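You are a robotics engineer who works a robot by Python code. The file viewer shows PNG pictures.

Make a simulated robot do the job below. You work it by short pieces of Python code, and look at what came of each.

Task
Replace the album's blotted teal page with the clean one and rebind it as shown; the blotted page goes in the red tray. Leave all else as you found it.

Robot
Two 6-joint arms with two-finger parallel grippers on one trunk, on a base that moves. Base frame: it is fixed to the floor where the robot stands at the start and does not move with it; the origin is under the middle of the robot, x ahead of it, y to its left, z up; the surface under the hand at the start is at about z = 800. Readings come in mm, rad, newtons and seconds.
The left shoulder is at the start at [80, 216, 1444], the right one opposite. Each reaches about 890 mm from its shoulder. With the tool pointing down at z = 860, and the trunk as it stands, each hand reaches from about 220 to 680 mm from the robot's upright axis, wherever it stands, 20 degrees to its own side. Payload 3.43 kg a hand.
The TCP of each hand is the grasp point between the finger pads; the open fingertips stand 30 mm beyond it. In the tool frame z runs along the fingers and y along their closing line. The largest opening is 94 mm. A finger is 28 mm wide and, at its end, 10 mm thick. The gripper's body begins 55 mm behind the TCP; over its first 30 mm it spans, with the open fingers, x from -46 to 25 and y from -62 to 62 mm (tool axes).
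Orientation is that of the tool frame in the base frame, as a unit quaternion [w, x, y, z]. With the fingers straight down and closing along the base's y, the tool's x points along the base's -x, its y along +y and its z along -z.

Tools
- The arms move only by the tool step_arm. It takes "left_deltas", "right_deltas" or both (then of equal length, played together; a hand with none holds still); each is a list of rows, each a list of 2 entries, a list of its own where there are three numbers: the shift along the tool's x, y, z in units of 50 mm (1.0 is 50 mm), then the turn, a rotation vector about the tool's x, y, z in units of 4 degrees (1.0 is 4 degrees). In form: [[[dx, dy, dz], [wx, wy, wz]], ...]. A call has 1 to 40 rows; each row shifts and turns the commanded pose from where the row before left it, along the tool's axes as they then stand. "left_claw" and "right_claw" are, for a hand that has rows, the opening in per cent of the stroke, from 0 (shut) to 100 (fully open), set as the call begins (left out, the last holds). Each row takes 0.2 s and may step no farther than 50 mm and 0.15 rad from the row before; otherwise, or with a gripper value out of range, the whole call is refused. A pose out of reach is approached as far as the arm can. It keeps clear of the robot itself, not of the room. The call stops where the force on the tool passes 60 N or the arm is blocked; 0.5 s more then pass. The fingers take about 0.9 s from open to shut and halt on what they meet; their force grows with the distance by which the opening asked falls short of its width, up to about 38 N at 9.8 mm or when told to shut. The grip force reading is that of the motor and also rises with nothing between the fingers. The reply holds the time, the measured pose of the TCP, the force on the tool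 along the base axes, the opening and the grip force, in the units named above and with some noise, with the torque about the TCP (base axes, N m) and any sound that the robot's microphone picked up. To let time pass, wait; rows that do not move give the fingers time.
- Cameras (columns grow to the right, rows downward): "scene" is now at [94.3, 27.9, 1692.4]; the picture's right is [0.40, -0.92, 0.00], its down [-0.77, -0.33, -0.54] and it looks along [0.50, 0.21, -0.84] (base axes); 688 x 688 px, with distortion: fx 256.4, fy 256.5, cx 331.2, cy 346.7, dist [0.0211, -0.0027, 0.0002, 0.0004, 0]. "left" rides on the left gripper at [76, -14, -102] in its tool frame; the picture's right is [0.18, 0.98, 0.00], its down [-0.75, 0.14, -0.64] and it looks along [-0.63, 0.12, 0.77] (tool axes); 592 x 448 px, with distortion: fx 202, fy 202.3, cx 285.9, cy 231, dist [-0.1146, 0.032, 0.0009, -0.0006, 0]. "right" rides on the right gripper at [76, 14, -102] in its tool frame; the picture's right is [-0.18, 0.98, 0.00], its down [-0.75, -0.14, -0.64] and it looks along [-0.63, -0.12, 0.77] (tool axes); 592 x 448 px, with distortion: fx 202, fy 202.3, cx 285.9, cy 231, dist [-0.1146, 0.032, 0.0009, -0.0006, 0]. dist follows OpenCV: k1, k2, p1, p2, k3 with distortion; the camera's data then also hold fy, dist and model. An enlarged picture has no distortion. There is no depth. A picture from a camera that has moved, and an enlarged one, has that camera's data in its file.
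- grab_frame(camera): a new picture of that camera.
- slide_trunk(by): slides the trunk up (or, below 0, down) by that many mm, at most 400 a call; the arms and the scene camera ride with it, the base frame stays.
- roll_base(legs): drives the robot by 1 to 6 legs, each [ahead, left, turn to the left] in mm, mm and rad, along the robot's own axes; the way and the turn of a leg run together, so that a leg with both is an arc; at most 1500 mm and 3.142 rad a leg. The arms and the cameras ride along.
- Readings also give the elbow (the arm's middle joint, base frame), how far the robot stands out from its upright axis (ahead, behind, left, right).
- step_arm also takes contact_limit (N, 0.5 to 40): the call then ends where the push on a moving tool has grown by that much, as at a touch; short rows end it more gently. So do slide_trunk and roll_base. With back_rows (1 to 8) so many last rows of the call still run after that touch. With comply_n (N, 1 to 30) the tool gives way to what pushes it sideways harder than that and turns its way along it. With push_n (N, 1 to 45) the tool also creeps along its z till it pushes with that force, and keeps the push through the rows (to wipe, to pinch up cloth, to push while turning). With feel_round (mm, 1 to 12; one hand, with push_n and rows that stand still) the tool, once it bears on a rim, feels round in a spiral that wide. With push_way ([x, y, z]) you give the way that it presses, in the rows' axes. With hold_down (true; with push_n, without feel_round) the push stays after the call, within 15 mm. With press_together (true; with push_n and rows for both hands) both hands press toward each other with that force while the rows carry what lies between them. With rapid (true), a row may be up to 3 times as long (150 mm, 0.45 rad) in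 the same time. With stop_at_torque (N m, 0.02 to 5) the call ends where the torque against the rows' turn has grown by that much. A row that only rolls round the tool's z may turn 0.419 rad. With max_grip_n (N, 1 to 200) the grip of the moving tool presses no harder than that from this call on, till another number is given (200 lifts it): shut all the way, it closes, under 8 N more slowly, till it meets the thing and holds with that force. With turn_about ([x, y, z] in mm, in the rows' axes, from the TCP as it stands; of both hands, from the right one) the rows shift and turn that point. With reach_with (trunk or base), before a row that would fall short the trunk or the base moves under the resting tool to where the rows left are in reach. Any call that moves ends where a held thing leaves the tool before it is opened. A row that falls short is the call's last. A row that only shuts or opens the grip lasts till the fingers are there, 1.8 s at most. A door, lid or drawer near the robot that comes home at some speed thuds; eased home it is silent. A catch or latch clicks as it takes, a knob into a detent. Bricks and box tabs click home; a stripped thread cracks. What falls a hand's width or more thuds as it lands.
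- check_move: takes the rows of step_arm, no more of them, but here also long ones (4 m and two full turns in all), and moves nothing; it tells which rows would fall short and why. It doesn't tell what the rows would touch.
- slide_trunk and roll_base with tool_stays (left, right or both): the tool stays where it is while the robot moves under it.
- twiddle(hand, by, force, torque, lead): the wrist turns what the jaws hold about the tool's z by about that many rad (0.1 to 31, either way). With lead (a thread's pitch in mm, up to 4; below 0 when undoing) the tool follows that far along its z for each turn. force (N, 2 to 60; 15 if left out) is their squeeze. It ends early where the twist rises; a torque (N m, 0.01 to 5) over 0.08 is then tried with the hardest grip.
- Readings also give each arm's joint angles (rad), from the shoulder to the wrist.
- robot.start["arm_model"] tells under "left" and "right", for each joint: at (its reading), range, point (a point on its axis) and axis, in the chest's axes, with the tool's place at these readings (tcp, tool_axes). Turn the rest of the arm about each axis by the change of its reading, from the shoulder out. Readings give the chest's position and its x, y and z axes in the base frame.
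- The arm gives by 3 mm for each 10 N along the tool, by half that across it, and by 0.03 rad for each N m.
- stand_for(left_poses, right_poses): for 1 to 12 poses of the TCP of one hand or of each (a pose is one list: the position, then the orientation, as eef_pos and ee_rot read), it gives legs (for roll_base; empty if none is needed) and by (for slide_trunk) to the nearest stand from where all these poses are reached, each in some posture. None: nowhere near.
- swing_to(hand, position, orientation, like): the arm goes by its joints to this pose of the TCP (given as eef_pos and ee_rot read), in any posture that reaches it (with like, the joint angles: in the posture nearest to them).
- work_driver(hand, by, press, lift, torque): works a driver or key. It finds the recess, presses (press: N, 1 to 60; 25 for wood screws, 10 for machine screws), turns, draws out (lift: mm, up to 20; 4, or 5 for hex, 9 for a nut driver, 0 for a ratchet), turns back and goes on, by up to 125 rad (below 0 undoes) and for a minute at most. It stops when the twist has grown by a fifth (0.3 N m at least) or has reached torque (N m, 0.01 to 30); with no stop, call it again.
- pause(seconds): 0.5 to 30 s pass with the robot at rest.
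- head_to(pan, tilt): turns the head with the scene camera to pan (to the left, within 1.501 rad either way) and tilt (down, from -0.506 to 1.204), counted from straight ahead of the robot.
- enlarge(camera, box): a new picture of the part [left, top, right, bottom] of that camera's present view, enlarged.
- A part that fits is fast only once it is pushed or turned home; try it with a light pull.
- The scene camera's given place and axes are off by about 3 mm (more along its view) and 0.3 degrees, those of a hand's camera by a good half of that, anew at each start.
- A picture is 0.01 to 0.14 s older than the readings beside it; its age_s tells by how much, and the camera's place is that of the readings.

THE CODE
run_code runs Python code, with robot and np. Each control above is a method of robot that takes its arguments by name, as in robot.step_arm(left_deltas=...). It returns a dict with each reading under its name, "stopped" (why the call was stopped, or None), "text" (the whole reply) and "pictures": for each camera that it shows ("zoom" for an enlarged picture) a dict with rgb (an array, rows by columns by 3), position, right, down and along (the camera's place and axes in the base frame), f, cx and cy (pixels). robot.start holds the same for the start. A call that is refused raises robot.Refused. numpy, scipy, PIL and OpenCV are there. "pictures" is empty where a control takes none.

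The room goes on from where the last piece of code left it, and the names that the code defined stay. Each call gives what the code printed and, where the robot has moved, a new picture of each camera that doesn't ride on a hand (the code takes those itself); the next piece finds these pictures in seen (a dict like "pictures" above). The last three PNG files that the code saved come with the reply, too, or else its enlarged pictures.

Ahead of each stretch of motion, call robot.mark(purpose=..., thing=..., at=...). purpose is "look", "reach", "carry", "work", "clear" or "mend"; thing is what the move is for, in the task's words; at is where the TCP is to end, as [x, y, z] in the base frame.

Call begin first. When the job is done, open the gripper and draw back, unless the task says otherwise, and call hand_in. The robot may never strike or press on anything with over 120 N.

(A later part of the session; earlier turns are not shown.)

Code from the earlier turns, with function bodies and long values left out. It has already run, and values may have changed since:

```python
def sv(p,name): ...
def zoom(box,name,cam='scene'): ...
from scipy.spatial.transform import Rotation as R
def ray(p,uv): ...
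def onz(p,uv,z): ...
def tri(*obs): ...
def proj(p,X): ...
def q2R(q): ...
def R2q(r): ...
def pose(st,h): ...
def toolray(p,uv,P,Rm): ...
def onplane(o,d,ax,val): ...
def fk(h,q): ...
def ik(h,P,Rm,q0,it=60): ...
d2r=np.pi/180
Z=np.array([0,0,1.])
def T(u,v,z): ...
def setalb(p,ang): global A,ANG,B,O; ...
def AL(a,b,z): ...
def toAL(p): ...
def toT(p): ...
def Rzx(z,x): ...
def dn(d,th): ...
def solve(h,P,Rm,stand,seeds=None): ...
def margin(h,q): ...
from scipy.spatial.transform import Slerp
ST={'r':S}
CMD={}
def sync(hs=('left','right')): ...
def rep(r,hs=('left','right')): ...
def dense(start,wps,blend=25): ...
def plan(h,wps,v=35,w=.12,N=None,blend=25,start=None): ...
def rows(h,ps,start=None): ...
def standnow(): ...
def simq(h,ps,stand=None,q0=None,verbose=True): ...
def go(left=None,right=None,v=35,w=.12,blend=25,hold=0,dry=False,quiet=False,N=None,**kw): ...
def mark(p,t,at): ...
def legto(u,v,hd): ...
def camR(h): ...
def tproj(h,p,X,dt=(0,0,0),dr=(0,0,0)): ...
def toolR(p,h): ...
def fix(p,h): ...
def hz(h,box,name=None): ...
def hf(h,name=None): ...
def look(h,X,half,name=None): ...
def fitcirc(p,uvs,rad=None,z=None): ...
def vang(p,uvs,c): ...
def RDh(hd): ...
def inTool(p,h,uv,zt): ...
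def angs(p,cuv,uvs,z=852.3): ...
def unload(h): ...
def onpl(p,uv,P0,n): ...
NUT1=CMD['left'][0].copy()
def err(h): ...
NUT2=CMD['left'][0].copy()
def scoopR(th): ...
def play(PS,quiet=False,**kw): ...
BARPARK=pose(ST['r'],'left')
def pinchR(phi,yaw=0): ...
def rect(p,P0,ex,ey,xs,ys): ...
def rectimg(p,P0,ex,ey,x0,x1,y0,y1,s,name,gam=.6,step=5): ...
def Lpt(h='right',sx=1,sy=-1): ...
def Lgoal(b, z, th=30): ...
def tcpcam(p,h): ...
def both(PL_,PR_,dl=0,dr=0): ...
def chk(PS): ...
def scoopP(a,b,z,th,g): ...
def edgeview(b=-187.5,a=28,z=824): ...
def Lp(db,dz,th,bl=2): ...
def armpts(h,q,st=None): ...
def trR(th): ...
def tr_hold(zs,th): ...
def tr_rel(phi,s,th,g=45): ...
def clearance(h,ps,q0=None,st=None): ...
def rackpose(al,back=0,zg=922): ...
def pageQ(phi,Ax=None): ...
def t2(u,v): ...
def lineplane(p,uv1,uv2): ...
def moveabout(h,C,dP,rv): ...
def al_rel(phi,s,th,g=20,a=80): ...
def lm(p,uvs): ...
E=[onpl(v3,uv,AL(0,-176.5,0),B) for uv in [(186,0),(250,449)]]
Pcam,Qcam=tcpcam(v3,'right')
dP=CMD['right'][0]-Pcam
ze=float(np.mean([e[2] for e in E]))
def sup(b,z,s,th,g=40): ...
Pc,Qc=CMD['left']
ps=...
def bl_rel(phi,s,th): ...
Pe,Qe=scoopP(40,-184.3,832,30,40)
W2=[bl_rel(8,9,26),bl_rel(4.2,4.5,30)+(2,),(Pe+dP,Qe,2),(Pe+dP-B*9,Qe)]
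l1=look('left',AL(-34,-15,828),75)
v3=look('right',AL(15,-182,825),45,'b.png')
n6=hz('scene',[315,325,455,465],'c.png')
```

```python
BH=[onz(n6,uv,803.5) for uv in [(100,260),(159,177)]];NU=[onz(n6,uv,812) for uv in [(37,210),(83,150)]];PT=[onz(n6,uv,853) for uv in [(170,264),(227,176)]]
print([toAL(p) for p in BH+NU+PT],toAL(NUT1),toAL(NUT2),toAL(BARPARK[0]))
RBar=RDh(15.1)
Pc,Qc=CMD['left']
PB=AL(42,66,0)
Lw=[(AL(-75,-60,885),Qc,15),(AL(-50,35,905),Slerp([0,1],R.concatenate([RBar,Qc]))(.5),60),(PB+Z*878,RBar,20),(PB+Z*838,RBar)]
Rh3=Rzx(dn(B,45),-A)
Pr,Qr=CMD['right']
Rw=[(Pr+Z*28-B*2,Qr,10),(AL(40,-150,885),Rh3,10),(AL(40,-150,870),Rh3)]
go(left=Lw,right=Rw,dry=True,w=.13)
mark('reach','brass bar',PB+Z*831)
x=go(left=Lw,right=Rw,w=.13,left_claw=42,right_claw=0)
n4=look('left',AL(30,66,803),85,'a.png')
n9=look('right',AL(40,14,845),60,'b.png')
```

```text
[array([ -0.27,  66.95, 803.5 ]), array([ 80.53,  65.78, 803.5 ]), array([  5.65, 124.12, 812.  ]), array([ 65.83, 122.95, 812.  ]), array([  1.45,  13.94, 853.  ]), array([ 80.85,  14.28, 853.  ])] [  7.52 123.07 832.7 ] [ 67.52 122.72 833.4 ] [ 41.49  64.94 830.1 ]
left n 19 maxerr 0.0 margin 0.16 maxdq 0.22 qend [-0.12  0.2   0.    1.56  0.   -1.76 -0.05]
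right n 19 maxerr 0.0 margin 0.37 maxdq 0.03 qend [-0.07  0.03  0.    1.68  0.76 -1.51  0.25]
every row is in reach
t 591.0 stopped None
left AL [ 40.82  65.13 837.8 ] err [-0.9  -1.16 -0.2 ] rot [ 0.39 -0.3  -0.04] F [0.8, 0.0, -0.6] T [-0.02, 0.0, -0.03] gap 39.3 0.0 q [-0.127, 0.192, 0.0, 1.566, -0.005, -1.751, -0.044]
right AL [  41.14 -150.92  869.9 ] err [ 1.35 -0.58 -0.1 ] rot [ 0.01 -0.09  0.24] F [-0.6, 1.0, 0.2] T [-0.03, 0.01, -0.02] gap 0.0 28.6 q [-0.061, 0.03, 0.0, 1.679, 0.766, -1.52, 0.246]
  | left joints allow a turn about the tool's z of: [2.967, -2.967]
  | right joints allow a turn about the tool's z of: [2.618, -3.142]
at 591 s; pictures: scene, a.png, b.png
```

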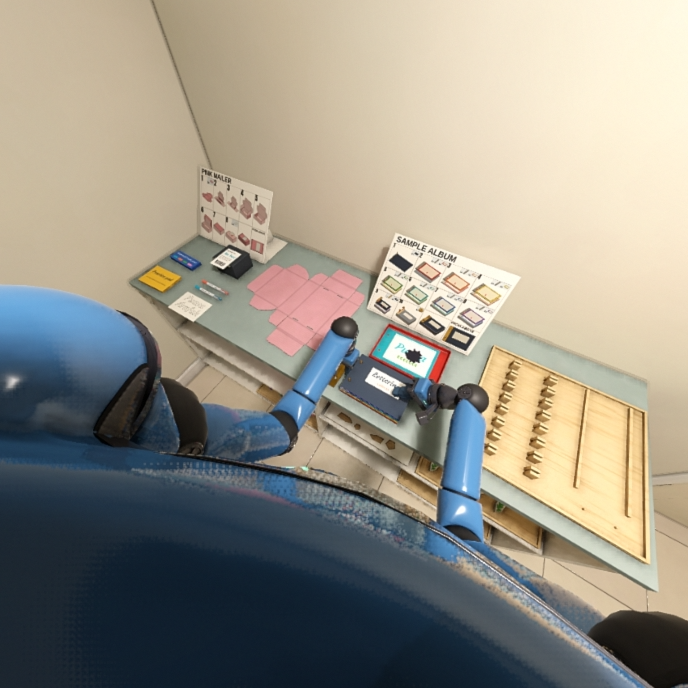

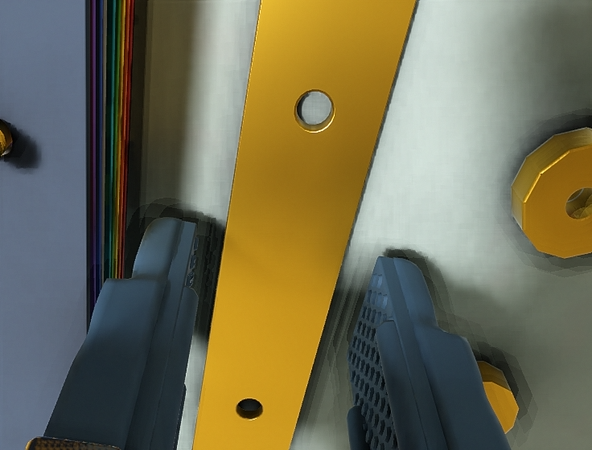

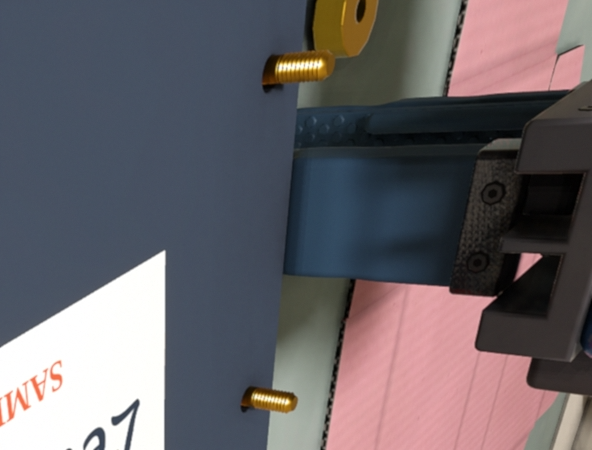

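```python
Pcam,Qcam=tcpcam(n4,'left');zb=803.3+Pcam[2]-837.8
H=[onz(n4,uv,zb) for uv in [(315,110),(250,408)]];print([toAL(h) for h in H],toAL(Pcam))
d=(H[0]+H[1])/2-Pcam;print(d@A,d@B);d=B*(d@B)
sync(('left',));Pc,Qc=CMD['left']
x=go(left=[(Pc+d-Z*4,RBar,1),(Pc+d-Z*12,RBar)],v=1.8,contact_limit=1.8)
x=play({'left':[(CMD['left'][0]+Z*.2,CMD['left'][1])]*6},left_claw=0,max_grip_n=22)
Pc,Qc=CMD['left']
mark('carry','brass bar',AL(41,14,869))
x=go(left=[(Pc+Z*62,Qc,14),(AL(41.8,13,892),RDh(15.9))],v=20)
n4=look('left',AL(30,14,860),85,'a.png')
n9=look('right',AL(40,14,852),60,'b.png')
```

```text
[array([  2.1 ,  64.83, 804.37]), array([ 80.59,  63.53, 804.37])] [ 41.54  64.17 838.87]
-0.19335371545346583 0.009709334688912984
t 593.0 stopped stopped in row 7 (left hand): the force on the tool changed by as much as was asked; the commanded pose now lies on the row's line, as far along as the tool got
left AL [ 40.93  64.79 831.1 ] err [ 0.2  -0.31  5.3 ] rot [ 0.    0.   -0.15] F [-0.1, 0.9, 0.6] T [0.0, 0.0, 0.0] gap 39.3 0.0 q [-0.124, 0.194, 0.0, 1.538, 0.0, -1.731, -0.045]
  | left joints allow a turn about the tool's z of: [2.967, -2.967]
  | stopped in row 7 (left hand): the force on the tool changed by as much as was asked; the commanded pose now lies on the row's line, as far along as the tool got
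t 595.0 stopped None
left AL [ 41.64  64.38 829.6 ] err [ 0.8 -0.2 -1.7] rot [0. 0. 0.] F [-1.0, -0.8, 0.4] T [0.04, -0.15, -0.03] gap 27.2 22.3 q [-0.124, 0.195, 0.0, 1.538, 0.0, -1.733, -0.045]
  | left joints allow a turn about the tool's z of: [2.967, -2.967]
t 596.9 stopped None
left AL [ 41.49  14.2  890.4 ] err [-0.62  1.07 -1.6 ] rot [0.11 0.02 0.31] F [0.6, 0.3, -1.0] T [-0.02, 0.02, -0.03] gap 27.2 22.7 q [-0.246, 0.225, 0.0, 1.686, -0.002, -1.913, 0.093]
  | left joints allow a turn about the tool's z of: [2.967, -2.793]
at 597 s; pictures: scene, a.png, b.png
```

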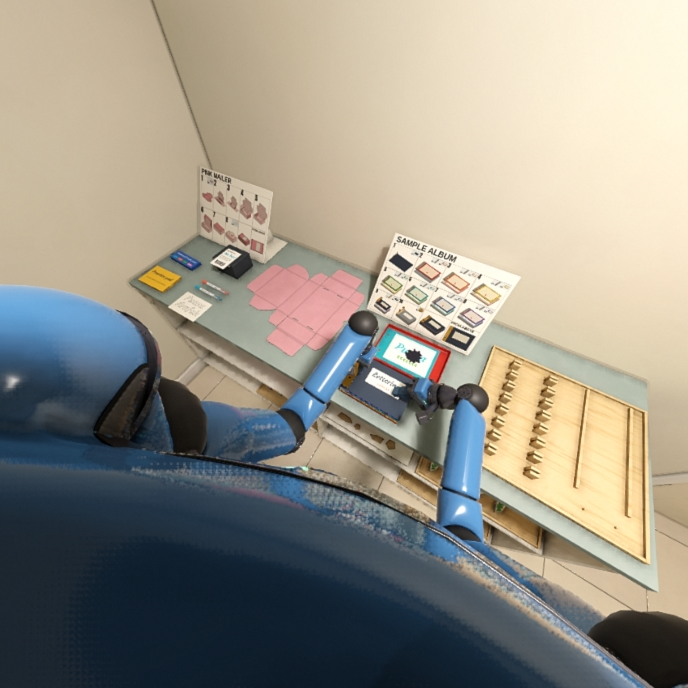

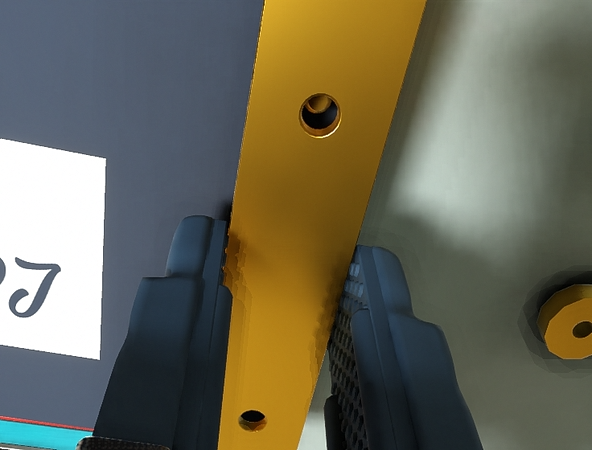

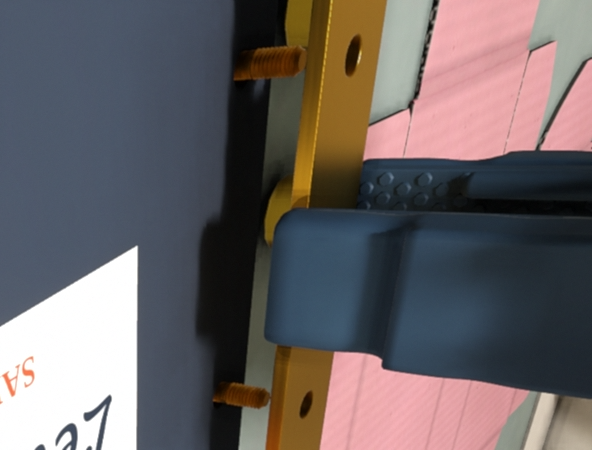

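```python
Pcam,Qcam=tcpcam(n4,'left');zb=Pcam[2]-26.7
H=[onz(n4,uv,zb) for uv in [(320,115),(253,420)]];t0=onz(n4,(319,102),zb-10.7)
print([toAL(h) for h in H],toAL(t0),'dir',np.degrees(np.arctan2((H[1]-H[0])@B,(H[1]-H[0])@A)))
E=[onz(n4,uv,zb-25.2) for uv in [(106,157),(100,360)]];print('label edge',np.degrees(np.arctan2((E[1]-E[0])@B,(E[1]-E[0])@A)))
print('label edge scene',toAL(onz(n6,(246,276),838.5)),toAL(onz(n6,(286,208),838.5)))
print([toAL(onpl(n9,uv,AL(0,14,0),B)) for uv in [(354,54),(306,61),(306,404),(270,397)]])
d=t0-H[0];d[2]=0;print(d@A,d@B)
```

```text
[array([  2.67,  13.24, 864.36]), array([ 80.76,  13.38, 864.36])] [  3.23  13.74 853.66] dir 0.09783081502117413
label edge -0.2510737661491367
label edge scene [ 27.64 -31.09 838.5 ] [ 88.33 -30.02 838.5 ]
[array([  2.23,  14.  , 863.46]), array([  2.85,  14.  , 853.43]), array([ 81.18,  14.  , 863.6 ]), array([ 80.96,  14.  , 853.69])]
0.5588863689824501 0.5018746520675799
at 597 s; pictures: none, as the robot has not moved
```

```python
Pc,Qc=CMD['left']
x=go(left=[(Pc+A*.2+B*.4-Z*3,Qc,1),(Pc+A*.2+B*.4-Z*25,Qc)],v=2.5,contact_limit=3)
n4=look('left',AL(30,14,845),85,'a.png')
n9=look('right',AL(40,14,848),60,'b.png')
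```

```text
t 599.9 stopped stopped in row 12 (left hand): the force on the tool changed by as much as was asked; the commanded pose now lies on the row's line, as far along as the tool got
left AL [ 43.88  13.1  869.6 ] err [1.89 0.23 2.6 ] rot [0.11 0.02 0.08] F [0.7, -0.2, -1.3] T [0.03, -0.01, 0.03] gap 27.2 22.4 q [-0.244, 0.215, 0.0, 1.635, -0.002, -1.852, 0.091]
  | left joints allow a turn about the tool's z of: [2.967, -2.793]
  | stopped in row 12 (left hand): the force on the tool changed by as much as was asked; the commanded pose now lies on the row's line, as far along as the tool got
at 600 s; pictures: scene, a.png, b.png
```

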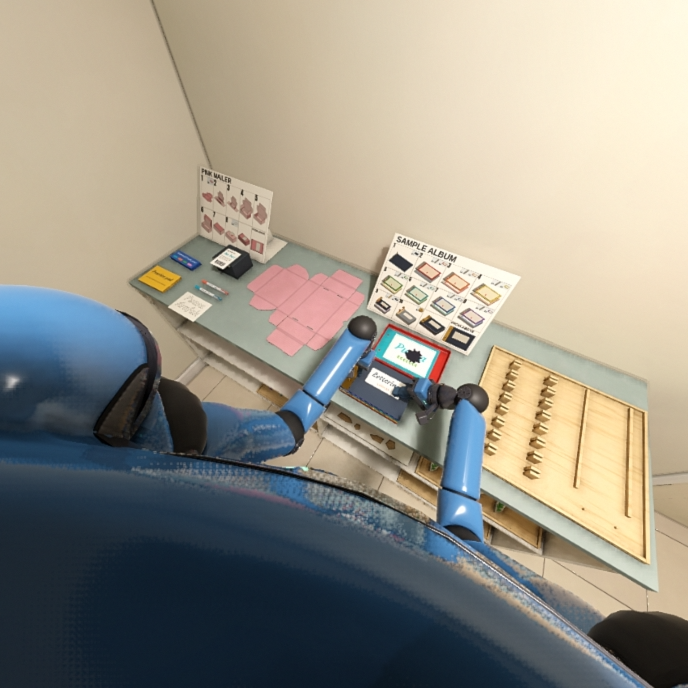

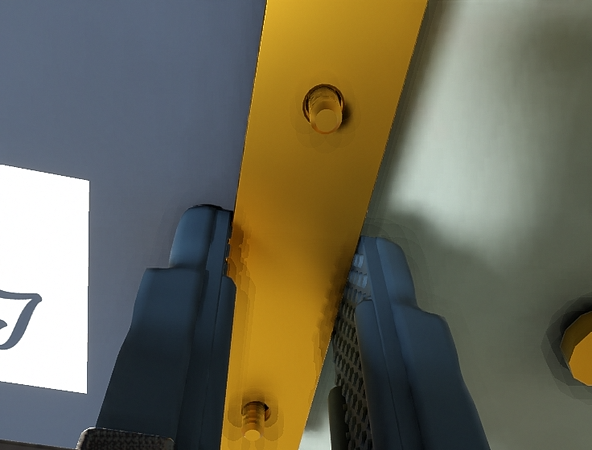

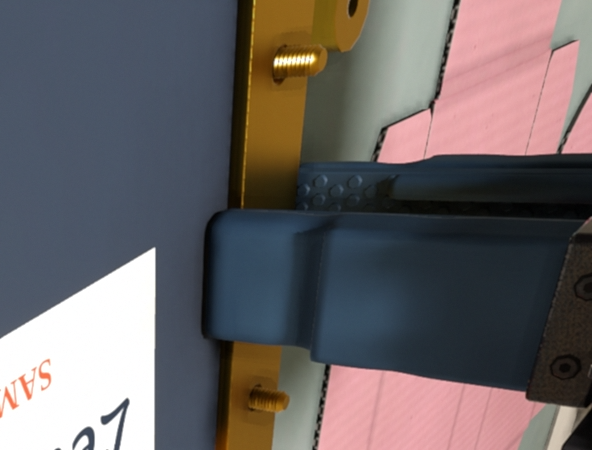

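```python
Pc,Qc=CMD['left']
mark('reach','album nut',AL(7,123,834.5))
x=play({'left':[(Pc,Qc)]*2},left_claw=42,quiet=True,max_grip_n=200)
RN=RDh(17)
x=go(left=[(Pc+Z*26,Qc,10),(AL(7,123,885),RN,25),(AL(7,123,849),RN)],right=[(AL(40,-150,868),Rh3)])
n4=look('left',AL(7,123,810),50,'a.png')
```

```text
t 602.6 stopped None
left AL [  5.91 124.36 849.1 ] err [-1.42  1.01  0.1 ] rot [-0.11 -0.02  0.14] F [0.0, 0.3, -0.6] T [0.0, -0.01, 0.01] gap 39.6 0.0 q [0.031, 0.117, 0.0, 1.695, 0.002, -1.812, -0.166]
right AL [  39.74 -149.28  868.9 ] err [-0.45  0.62  0.9 ] rot [ 0.01 -0.09  0.24] F [0.4, -0.1, -0.1] T [-0.03, -0.03, 0.01] gap 0.0 28.7 q [-0.063, 0.028, 0.0, 1.676, 0.766, -1.515, 0.244]
  | left joints allow a turn about the tool's z of: [2.793, -3.142]
  | right joints allow a turn about the tool's z of: [2.618, -3.142]
at 603 s; pictures: scene, a.png
```

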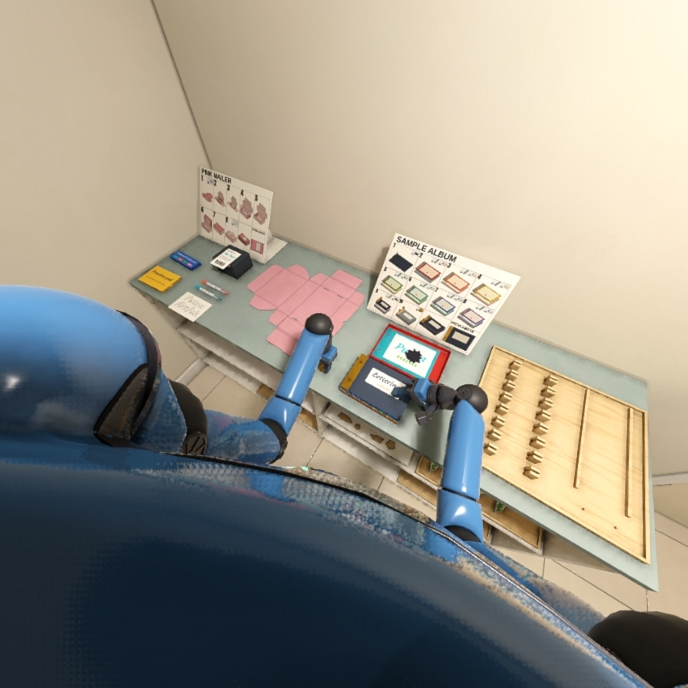

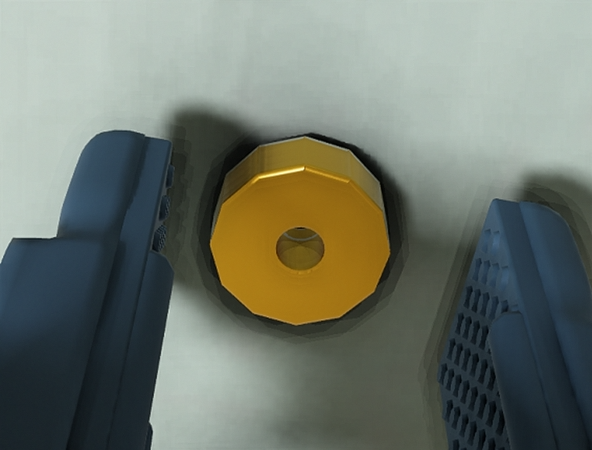

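```python
Pcam,Qcam=tcpcam(n4,'left');z0=800+Pcam[2]-849.1
vb=onz(n4,(305,137),z0);hs=np.arange(8,16,.25);hN=hs[np.argmin([np.linalg.norm((onz(n4,(304,168),z0+h)-vb)[:2]) for h in hs])];print('height',hN)
uvn=[(304,168),(350,180),(383,211),(389,252),(375,290),(341,317),(296,325),(253,312),(222,283),(210,244),(222,205),(258,176)]
c,e=fitcirc(n4,uvn,z=z0+hN);cN=np.array([c[0],c[1],z0+hN]);print(toAL(cN),c[2],toAL(Pcam),angs(n4,(300,248),uvn[:6],z0+hN)[0])
d=cN-Pcam;d[2]=0;print(d@A,d@B)
```

```text
height 9.75
[  9.78 123.97 809.02] 12.419343148255948 [  6.45 125.32 848.37] [24.85 24.34 24.26 24.75 25.33 25.26]
3.3286939384803516 -1.3543237172906213
at 603 s; pictures: none, as the robot has not moved
```

```python
c,e=fitcirc(n4,uvn,z=z0+12.3);cN=np.array([c[0],c[1],0]);d=cN-Pcam;d[2]=0
Pc,Qc=CMD['left'];RN=RDh(9.8)
x=go(left=[(Pc+d-Z*6,RN,2),(Pc+d-Z*14.6,RN)],v=8,quiet=True)
x=play({'left':[CMD['left']]*4},left_claw=0)
g1=look('left',pose(x,'left')[0]-Z*22,35,'a.png')
# hold the album
mark('work','album',AL(40,-150,865))
way=CMD['right'][1].inv().apply(-Z)
x=robot.step_arm(right_deltas=[[[0,0,0],[0,0,0]]]*4,push_n=18,push_way=way.tolist(),hold_down=True);ST['r']=x;rep(x,('right',))
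Pc,Qc=CMD['left'];RW=RDh(125)
mark('carry','album nut',AL(2.5,13.5,882))
Lw=[(Pc+Z*45,RDh(30),25),(AL(4,60,895),RDh(90),20),(AL(2.8,13.5,893),RW)]
go(left=Lw,dry=True,w=.14)
x=go(left=Lw,w=.14)
n4=look('left',AL(2,14,860),40,'b.png')
n9=look('right',AL(2,14,855),25,'c.png')
```

```text
t 605.8 stopped None
left AL [  7.78 122.16 833.7 ] err [-1.32  0.45 -0.7 ] rot [-0.11 -0.01  0.07] F [-0.3, -0.1, -0.8] T [0.04, 0.0, 0.01] gap 22.3 38.2 q [0.023, 0.119, 0.0, 1.646, 0.002, -1.766, -0.283]
  | left joints allow a turn about the tool's z of: [2.618, -3.142]
t 606.8 stopped None
right AL [  39.92 -148.29  865.1 ] err [-0.55  1.62 -2.9 ] rot [ 0.79 -0.13  0.3 ] F [-0.8, -0.2, 15.6] T [0.19, 0.05, 0.07] gap 0.0 28.8 q [-0.059, 0.03, 0.0, 1.653, 0.777, -1.496, 0.222]
  | right joints allow a turn about the tool's z of: [2.793, -3.142]
left n 17 maxerr 0.0 margin 0.05 maxdq 0.16 qend [-0.25  0.12  0.    1.82  0.   -1.95  2.  ]
every row is in reach
t 611.2 stopped None
left AL [  1.99  14.22 893.4 ] err [-0.98  0.47  0.4 ] rot [-0.25  0.26 -0.03] F [0.2, 0.1, -0.3] T [0.02, 0.0, 0.03] gap 22.3 37.8 q [-0.248, 0.124, 0.0, 1.827, 0.005, -1.958, 1.998]
  | left joints allow a turn about the tool's z of: [4.887, -0.873]
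at 611 s; pictures: scene, a.png, b.png, c.png
```

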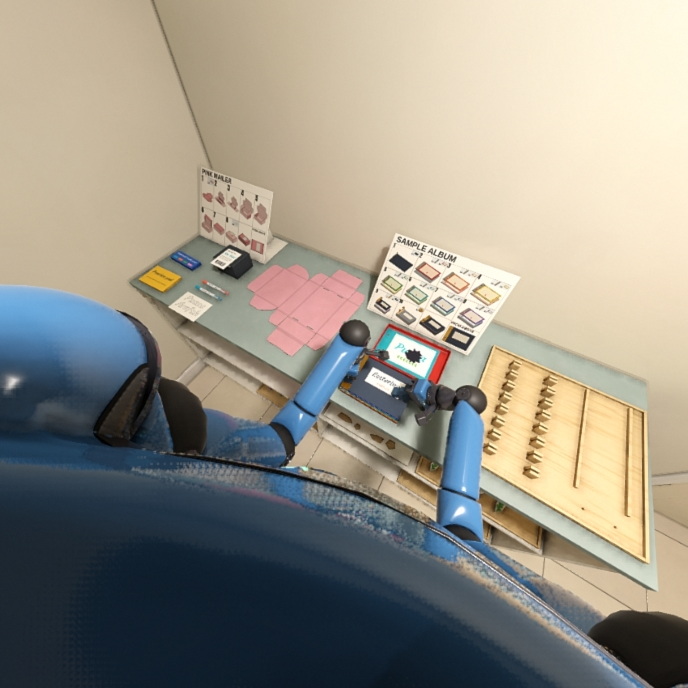

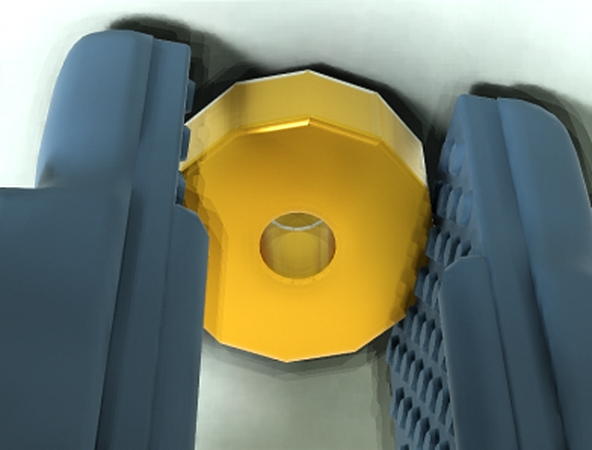

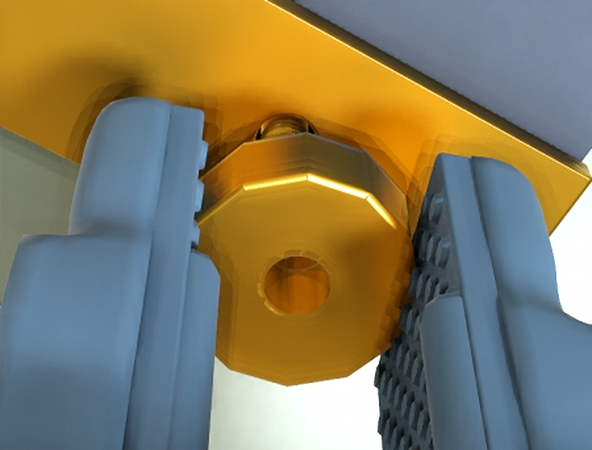

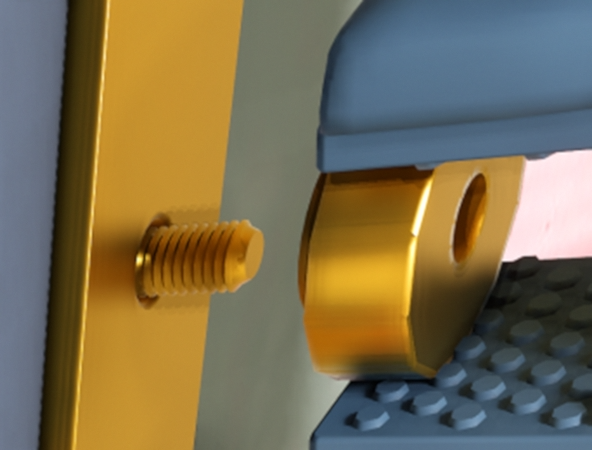

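```python
Pcam,Qcam=tcpcam(n4,'left');dz=Pcam[2]-893.4
print('nut in tool',inTool(g1,'left',(297,245),21.4),inTool(n4,'left',(297,285),21.4))
nutL=onz(n4,(297,285),872+dz)
c,e=fitcirc(n4,[(256,137),(266,120),(287,113),(307,120),(318,135)],z=841.6+dz);print('hole',toAL([c[0],c[1],0]),c[2],e,'nut',toAL(nutL))
rim=onz(n4,(287,113),841.6+dz);vd=rim-n4['position'];vd[2]=0;vd/=np.linalg.norm(vd);print('hole from rim',toAL(rim+vd*4.2))
tp=onpl(n9,(255,252),AL(0,14,0),B);print('R: tip',toAL(tp),'nut',toAL(onz(n9,(470,217),tp[2]+19)),toAL(onpl(n9,(470,217),AL(0,14,0),B)))
```

```text
nut in tool [ 1.12 -0.33 21.4 ] [ 1.06 -0.26 21.4 ]
hole [ 3.75 13.39  0.  ] 3.6511901806077547 0.043412682906985633 nut [  2.85  13.34 872.26]
hole from rim [  3.43  13.83 841.86]
R: tip [  2.93  14.   851.62] nut [  1.2   12.9  870.62] [  1.38  14.   870.26]
at 611 s; pictures: none, as the robot has not moved
```

```python
Pc,Qc=CMD['left'];d=A*1.2+B*.5
x=go(left=[(Pc+d-Z*3,Qc,1),(Pc+d-Z*17,Qc)],v=1.6,contact_limit=2.5)
n4=look('left',AL(2,14,855),40,'b.png')
n9=look('right',AL(2,14,852),25,'c.png')
```

```text
t 613.7 stopped stopped in row 10 (left hand): the force on the tool changed by as much as was asked; the commanded pose now lies on the row's line, as far along as the tool got
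left AL [  3.13  15.66 882.3 ] err [-1.3   1.36  6.3 ] rot [-0.46  0.11  0.08] F [1.7, -2.0, -1.5] T [-0.08, -0.05, -0.02] gap 22.3 37.8 q [-0.246, 0.117, 0.0, 1.798, 0.007, -1.92, 1.997]
  | left joints allow a turn about the tool's z of: [4.887, -0.873]
  | stopped in row 10 (left hand): the force on the tool changed by as much as was asked; the commanded pose now lies on the row's line, as far along as the tool got
at 614 s; pictures: scene, b.png, c.png
```

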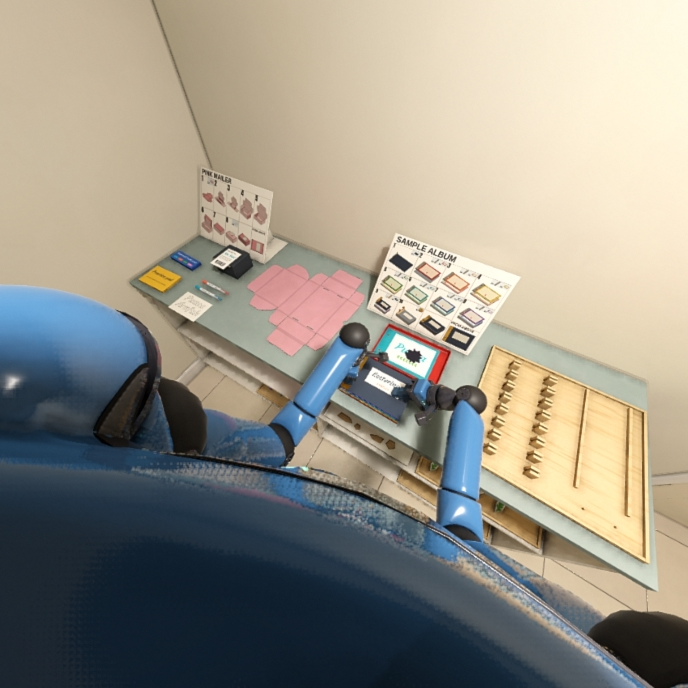

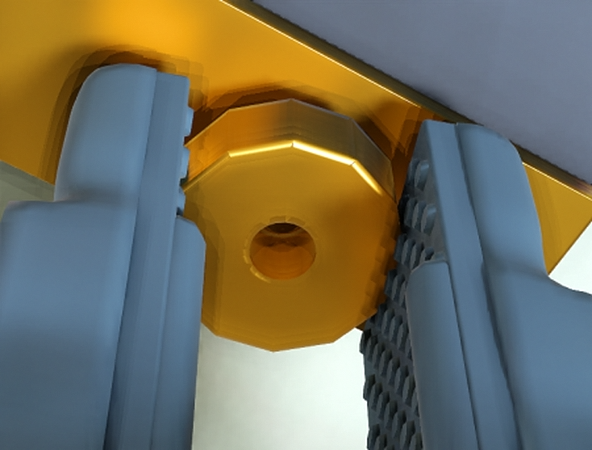

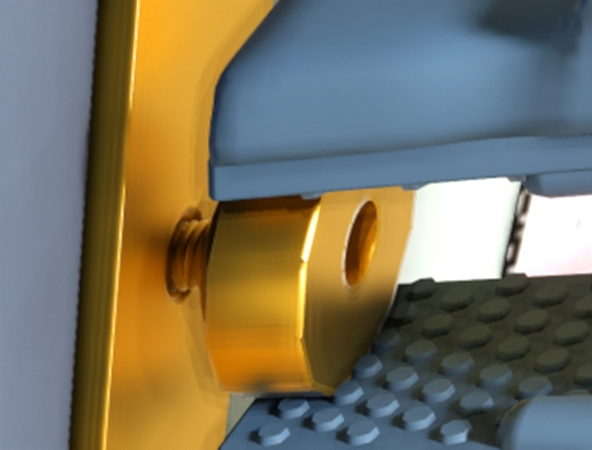

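```python
mark('work','album nut',AL(2.5,14.5,875.3))
x=robot.twiddle(hand='left',by=31,force=20,torque=0.3,lead=1.5);ST['r']=x;rep(x)
n4=look('left',AL(2,14,852),45,'b.png')
n9=look('right',AL(2,14,850),25,'c.png')
```

```text
t 680.9 stopped None
left AL [  2.26  13.   877.9 ] err [-0.1 -2.8 -4.4] rot [ 1.61  0.88 98.61] F [-0.7, -0.9, 1.0] T [-0.01, 0.03, -0.01] gap 35.4 0.1 q [-0.258, 0.126, 0.0, 1.777, -0.007, -1.922, -2.555]
right AL [  41.94 -150.32  864.1 ] err [ 0.3 -1.3  0.8] rot [-0.05  0.04 -0.12] F [0.0, -0.3, 16.7] T [0.28, 0.1, -0.01] gap 0.0 28.5 q [-0.056, 0.03, 0.0, 1.648, 0.78, -1.492, 0.216]
  | fingers rolled: 23.387
  | strokes: 8
at 681 s; pictures: scene, b.png, c.png
```

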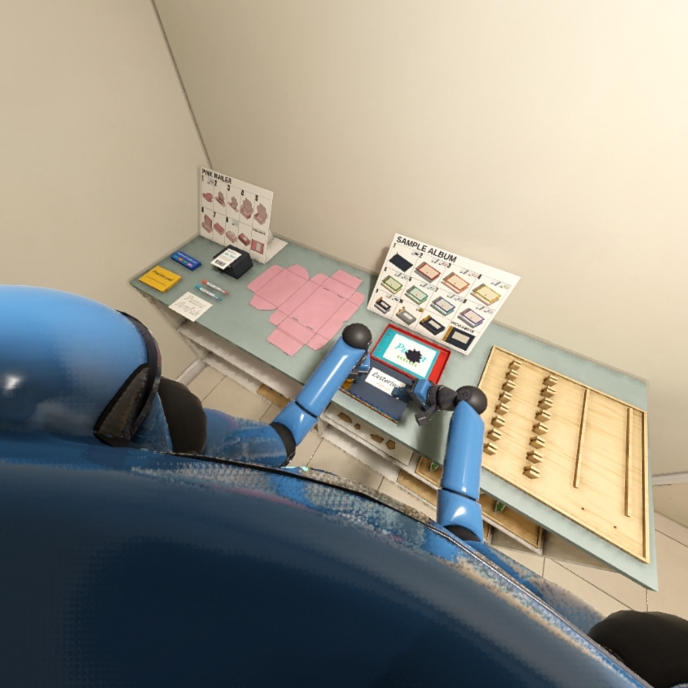

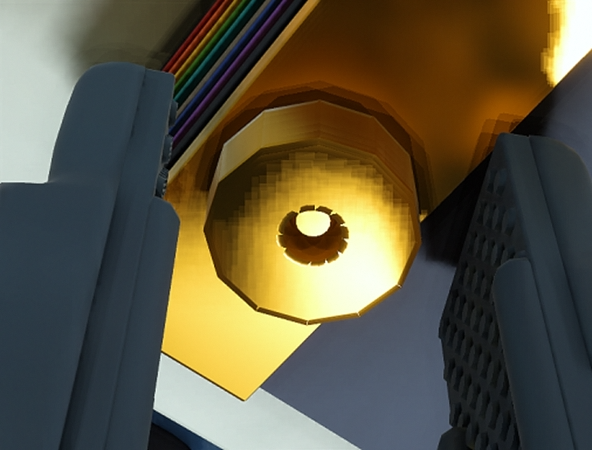

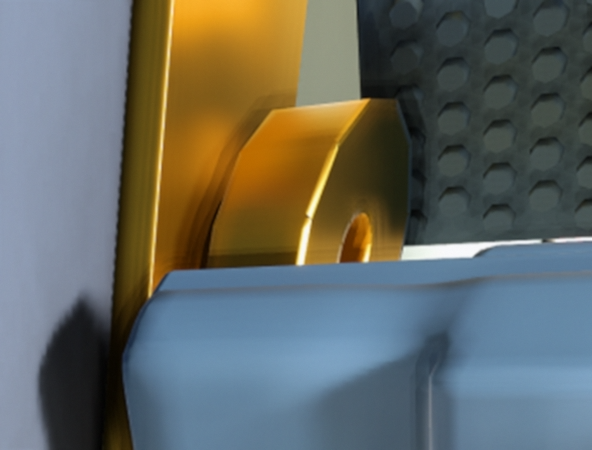

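```python
x=robot.twiddle(hand='left',by=10,force=20,torque=0.3,lead=1.5);ST['r']=x;rep(x)
n4=look('left',AL(2,14,852),45,'b.png')
n9=look('right',AL(2,14,850),25,'c.png')
n6=hz('scene',[315,325,455,465],'a.png')
```

```text
t 719.8 stopped the twist at the wrist rose to the torque asked for
left AL [  3.65  14.58 877.  ] err [ 0.8 -0.9 -5.3] rot [  0.6    0.12 -48.88] F [0.1, 0.4, -0.5] T [-0.04, 0.0, 0.02] gap 35.2 0.1 q [-0.257, 0.115, 0.0, 1.785, -0.007, -1.904, 1.15]
right AL [  41.94 -150.32  864.1 ] err [ 0.3 -1.3  0.8] rot [-0.05  0.04 -0.12] F [0.8, 0.0, 17.6] T [0.26, 0.08, -0.01] gap 0.0 28.3 q [-0.056, 0.03, 0.0, 1.648, 0.78, -1.492, 0.216]
  | fingers rolled: 3.63
  | strokes: 5
  | stopped: the twist at the wrist rose to the torque asked for
at 720 s; pictures: scene, b.png, c.png, a.png
```

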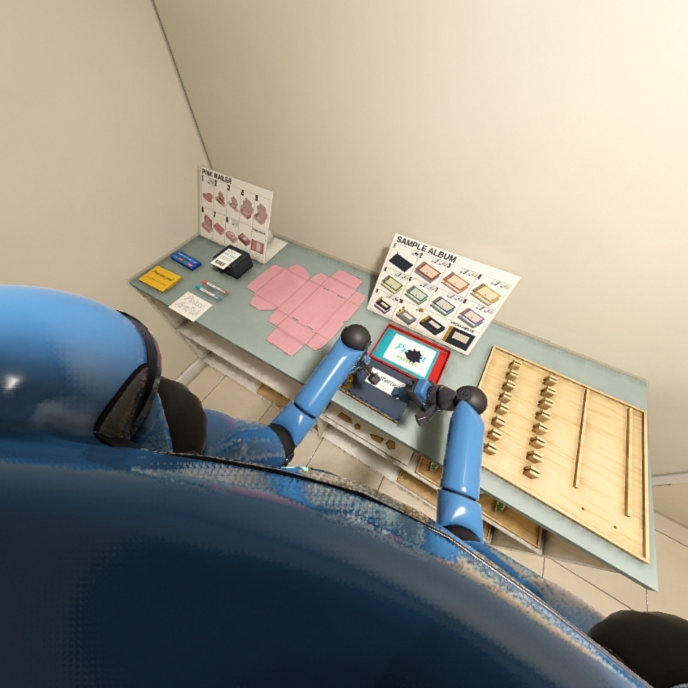

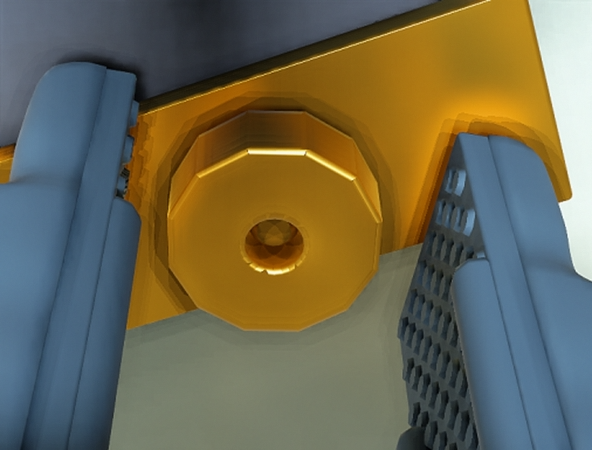

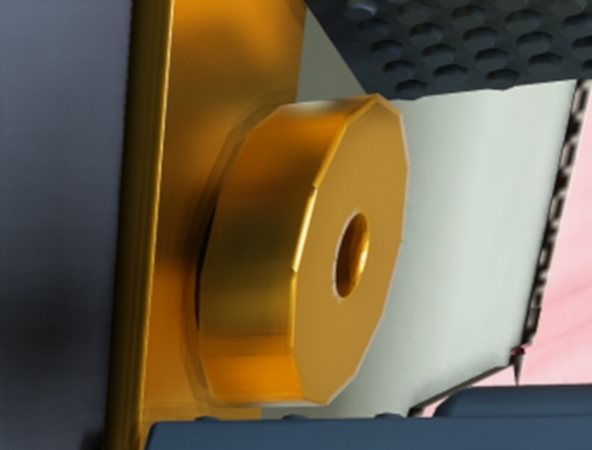

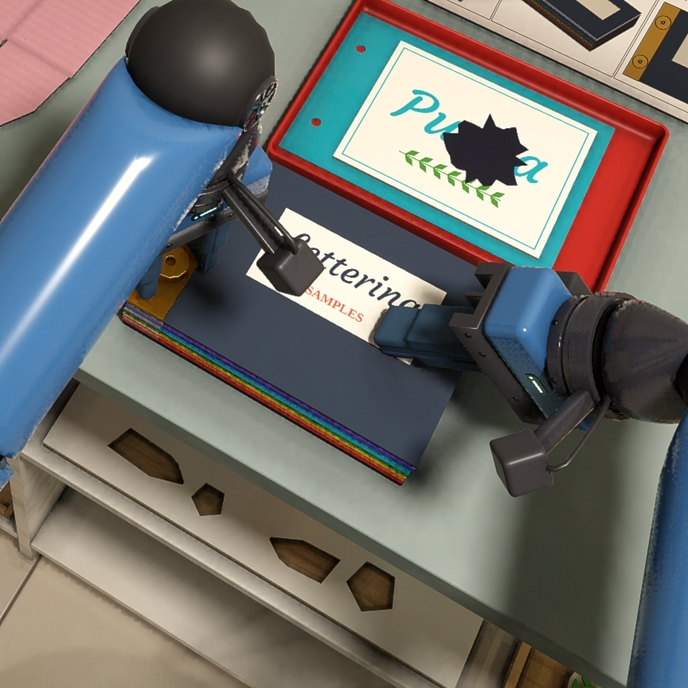

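```python
sync(('left',));Pc,Qc=CMD['left'];RN=RDh(31.7)
mark('reach','far album nut',AL(68,122,834.5))
Lw=[(Pc+Z*17,Qc,8),(AL(68,122,888),RN,25),(AL(68,122,849),RN)]
go(left=Lw,dry=True)
x=go(left=Lw,left_claw=42)
n4=look('left',AL(68,122,810),50,'a.png')
n9=look('right',AL(40,14,850),55,'c.png')
```

```text
left n 10 maxerr 0.0 margin 0.06 maxdq 0.15 qend [-0.    0.29  0.    1.46  0.   -1.75  0.12]
every row is in reach
t 722.2 stopped None
left AL [ 67.17 121.88 848.5 ] err [-0.76 -0.34 -0.5 ] rot [ 0.19  0.17 -0.38] F [-0.5, 0.2, -0.1] T [0.0, 0.0, -0.03] gap 39.3 0.1 q [-0.003, 0.291, 0.0, 1.457, -0.005, -1.752, 0.119]
  | left joints allow a turn about the tool's z of: [3.142, -2.793]
at 722 s; pictures: scene, a.png, c.png
```

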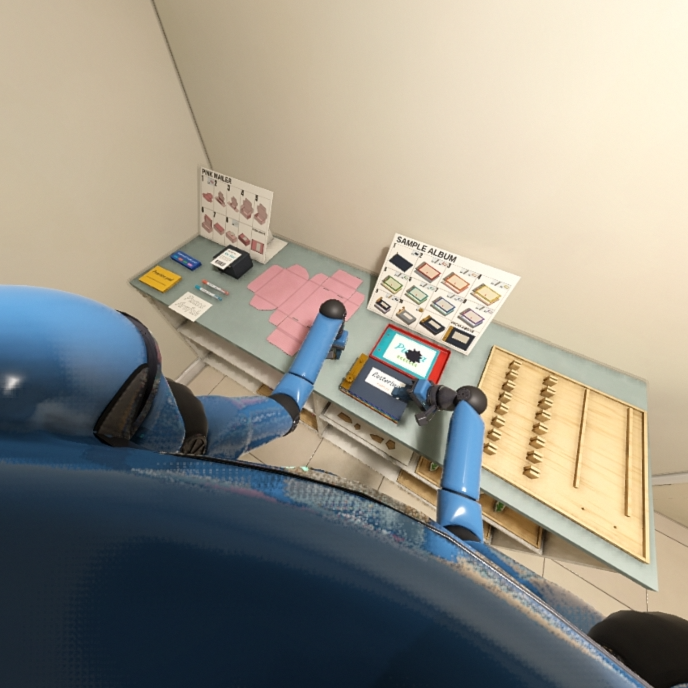

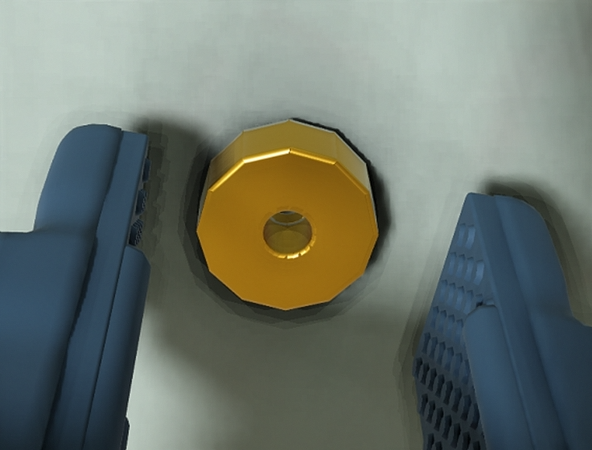

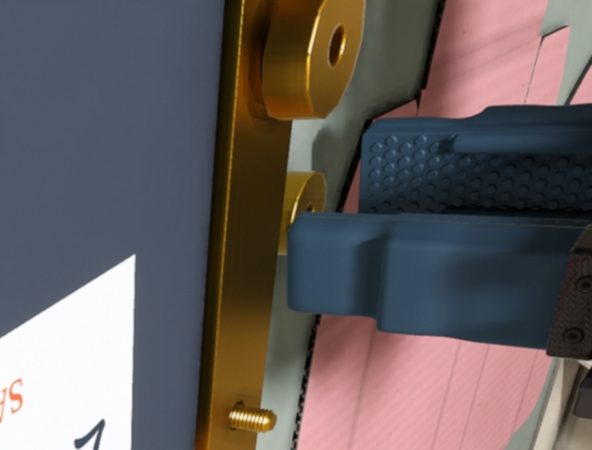

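```python
Pcam,Qcam=tcpcam(n4,'left');z0=800+Pcam[2]-848.5
uvn=[(290,151),(335,162),(369,192),(378,233),(364,273),(331,301),(286,310),(242,299),(210,270),(197,230),(208,190),(243,161)]
c,e=fitcirc(n4,uvn,z=z0+12.3);cN=np.array([c[0],c[1],0]);d=cN-Pcam;d[2]=0
va=angs(n4,(288,234),uvn,z0+12.3)[0];print(d@A,d@B,c[2],va)
hd=float(np.mean(va))+15
print('near nut top vs far tip',toAL(onpl(n9,(338,45),AL(0,14,0),B)),toAL(onpl(n9,(274,420),AL(0,14,0),B)))
sync(('left',));Pc,Qc=CMD['left'];RN=RDh(hd)
x=go(left=[(Pc+d-Z*6,RN,2),(Pc+d-Z*14.3,RN)],v=8,quiet=True)
x=play({'left':[CMD['left']]*4},left_claw=0)
ZG=x['left_eef_pos'][2]
g1=look('left',pose(x,'left')[0]-Z*22,35,'a.png')
Pc,Qc=CMD['left'];RW=RDh(125)
mark('carry','far album nut',AL(82,14,882))
Lw=[(Pc+Z*45,RDh(50),25),(AL(78,60,896),RDh(95),20),(AL(82.3,13.8,893.5),RW)]
go(left=Lw,dry=True,w=.14)
x=go(left=Lw,w=.14)
n4=look('left',AL(82,14,860),40,'b.png')
n9=look('right',AL(82,14,855),22,'c.png')
```

```text
-0.15730541971000928 -0.2297251696004259 12.154311852953382 [11.01 11.93 12.14 12.6  12.07 11.95 10.9   9.87  9.31  9.06 10.33 10.97]
near nut top vs far tip [  3.9   14.   855.57] [ 82.58  14.   852.59]
t 724.8 stopped None
left AL [ 68.47 120.58 835.2 ] err [ 1.69 -0.64  1.  ] rot [-0.31 -0.19  0.23] F [-0.2, 0.7, 1.5] T [-0.04, 0.02, 0.01] gap 22.1 38.2 q [-0.002, 0.29, 0.0, 1.417, 0.005, -1.707, 0.028]
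  | left joints allow a turn about the tool's z of: [2.967, -2.967]
left n 15 maxerr 0.0 margin 0.13 maxdq 0.16 qend [-0.24  0.34  0.    1.53  0.   -1.87  1.98]
every row is in reach
t 728.1 stopped None
left AL [ 84.53  12.34 894.5 ] err [ 2.54 -0.8   1.  ] rot [-0.05 -0.1   0.33] F [-0.1, 1.3, -0.2] T [-0.01, -0.01, -0.02] gap 22.1 37.8 q [-0.236, 0.342, 0.0, 1.531, 0.002, -1.871, 1.991]
  | left joints allow a turn about the tool's z of: [4.887, -0.873]
at 728 s; pictures: scene, a.png, b.png, c.png
```

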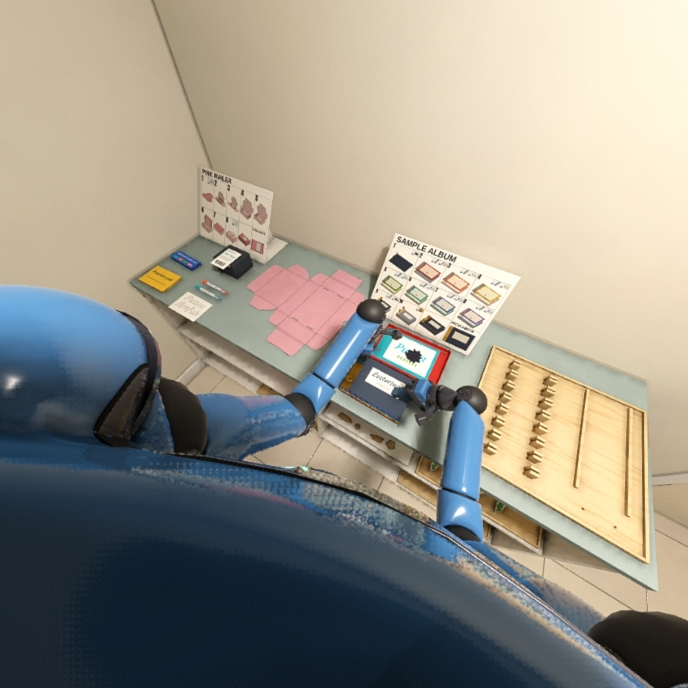

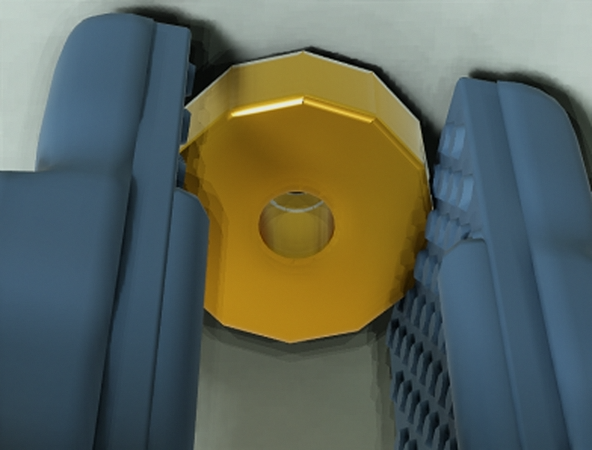

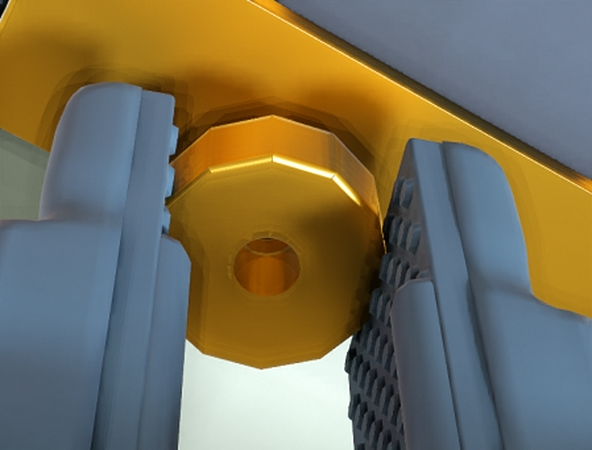

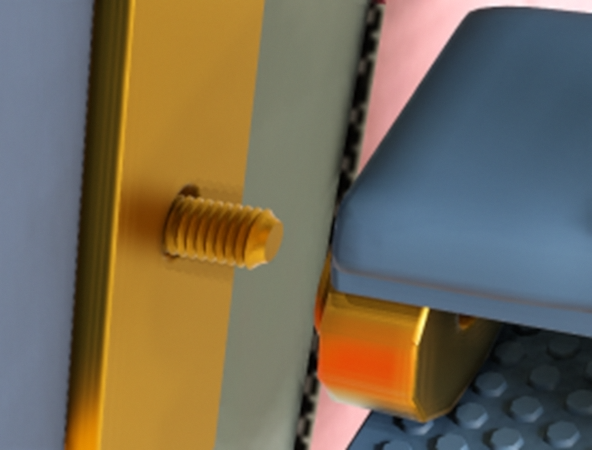

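```python
Pcam,Qcam=tcpcam(n4,'left');dz=Pcam[2]-894.5;zt=ZG-812.3
print('nut in tool',inTool(g1,'left',(296,223),zt),zt)
nutL=onz(n4,(266,265),894.5-zt+dz);print('nut',toAL(nutL),'tcp',toAL(Pcam))
for n,uv in [('right edge',(246,0)),('right edge',(592,197)),('left edge',(0,128)),('left edge',(46,151)),('end',(0,45)),('end',(12,0))]: print(n,toAL(onz(n4,uv,841.6+dz)))
tp=onpl(n9,(274,235),AL(0,14,0),B);print('R: tip',toAL(tp),'hole far rim',toAL(onz(n9,(466,329),tp[2]+894.5-zt-853)))
n4w=look('left',AL(100,14,845),60,'a.png')
```

```text
nut in tool [ 0.73 -0.33 22.9 ] 22.90000000000009
nut [ 86.85  12.56 872.74] tcp [ 86.22  13.19 895.64]
right edge [ 96.37   0.44 842.74]
right edge [ 48.73   0.51 842.74]
left edge [113.49  27.78 842.74]
left edge [107.67  27.76 842.74]
end [117.52  18.59 842.74]
end [118.45  13.23 842.74]
R: tip [ 82.58  14.   852.35] hole far rim [ 89.63  15.86 870.95]
at 728 s; pictures: a.png
```

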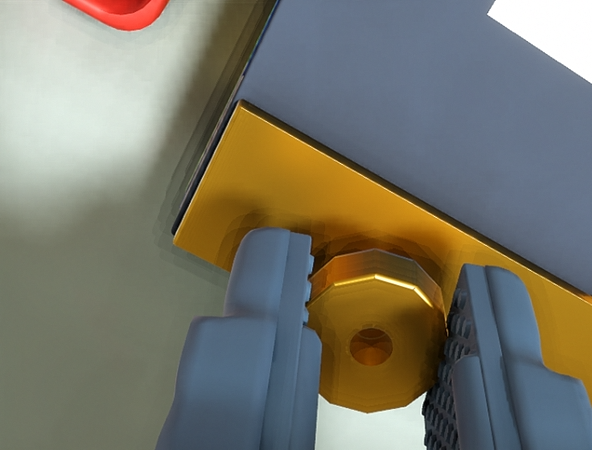

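```python
er=onz(n9,(121,235),841.6);el=onz(n9,(238,235),841.6);tz=onz(n9,(274,235),853);print(toAL(er),toAL(el),toAL(tz))
for uv in [(240,101),(173,236)]: print(toAL(onz(n4w,uv,841.6+dz)))
for uv,z in [((420,420),870.9),((413,345),870.9)]: print(toAL(onz(n9,uv,z)))
Pc,Qc=CMD['left'];d=-A*2.9+B*1.4
x=go(left=[(Pc+d-Z*2.5,Qc,1),(Pc+d-Z*17,Qc)],v=1.6,contact_limit=2.5)
n4=look('left',AL(82,14,855),40,'b.png')
n9=look('right',AL(82,14,852),22,'c.png')
```

```text
[ 79.99   3.76 841.6 ] [ 92.23  31.14 841.6 ] [ 81.75  12.4  853.  ]
[118.57  -0.42 842.74]
[118.9   26.33 842.74]
[ 95.45   7.96 870.9 ]
[ 84.92   2.63 870.9 ]
t 730.3 stopped stopped in row 9 (left hand): the force on the tool changed by as much as was asked; the commanded pose now lies on the row's line, as far along as the tool got
left AL [ 80.64  14.38 888.4 ] err [ 1.42 -0.45 11.9 ] rot [-0.05 -0.1   0.23] F [-0.2, 0.0, -0.4] T [0.0, 0.01, -0.01] gap 22.1 37.4 q [-0.232, 0.328, 0.0, 1.527, 0.002, -1.855, 1.986]
  | left joints allow a turn about the tool's z of: [4.887, -0.873]
  | stopped in row 9 (left hand): the force on the tool changed by as much as was asked; the commanded pose now lies on the row's line, as far along as the tool got
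at 730 s; pictures: scene, b.png, c.png
```

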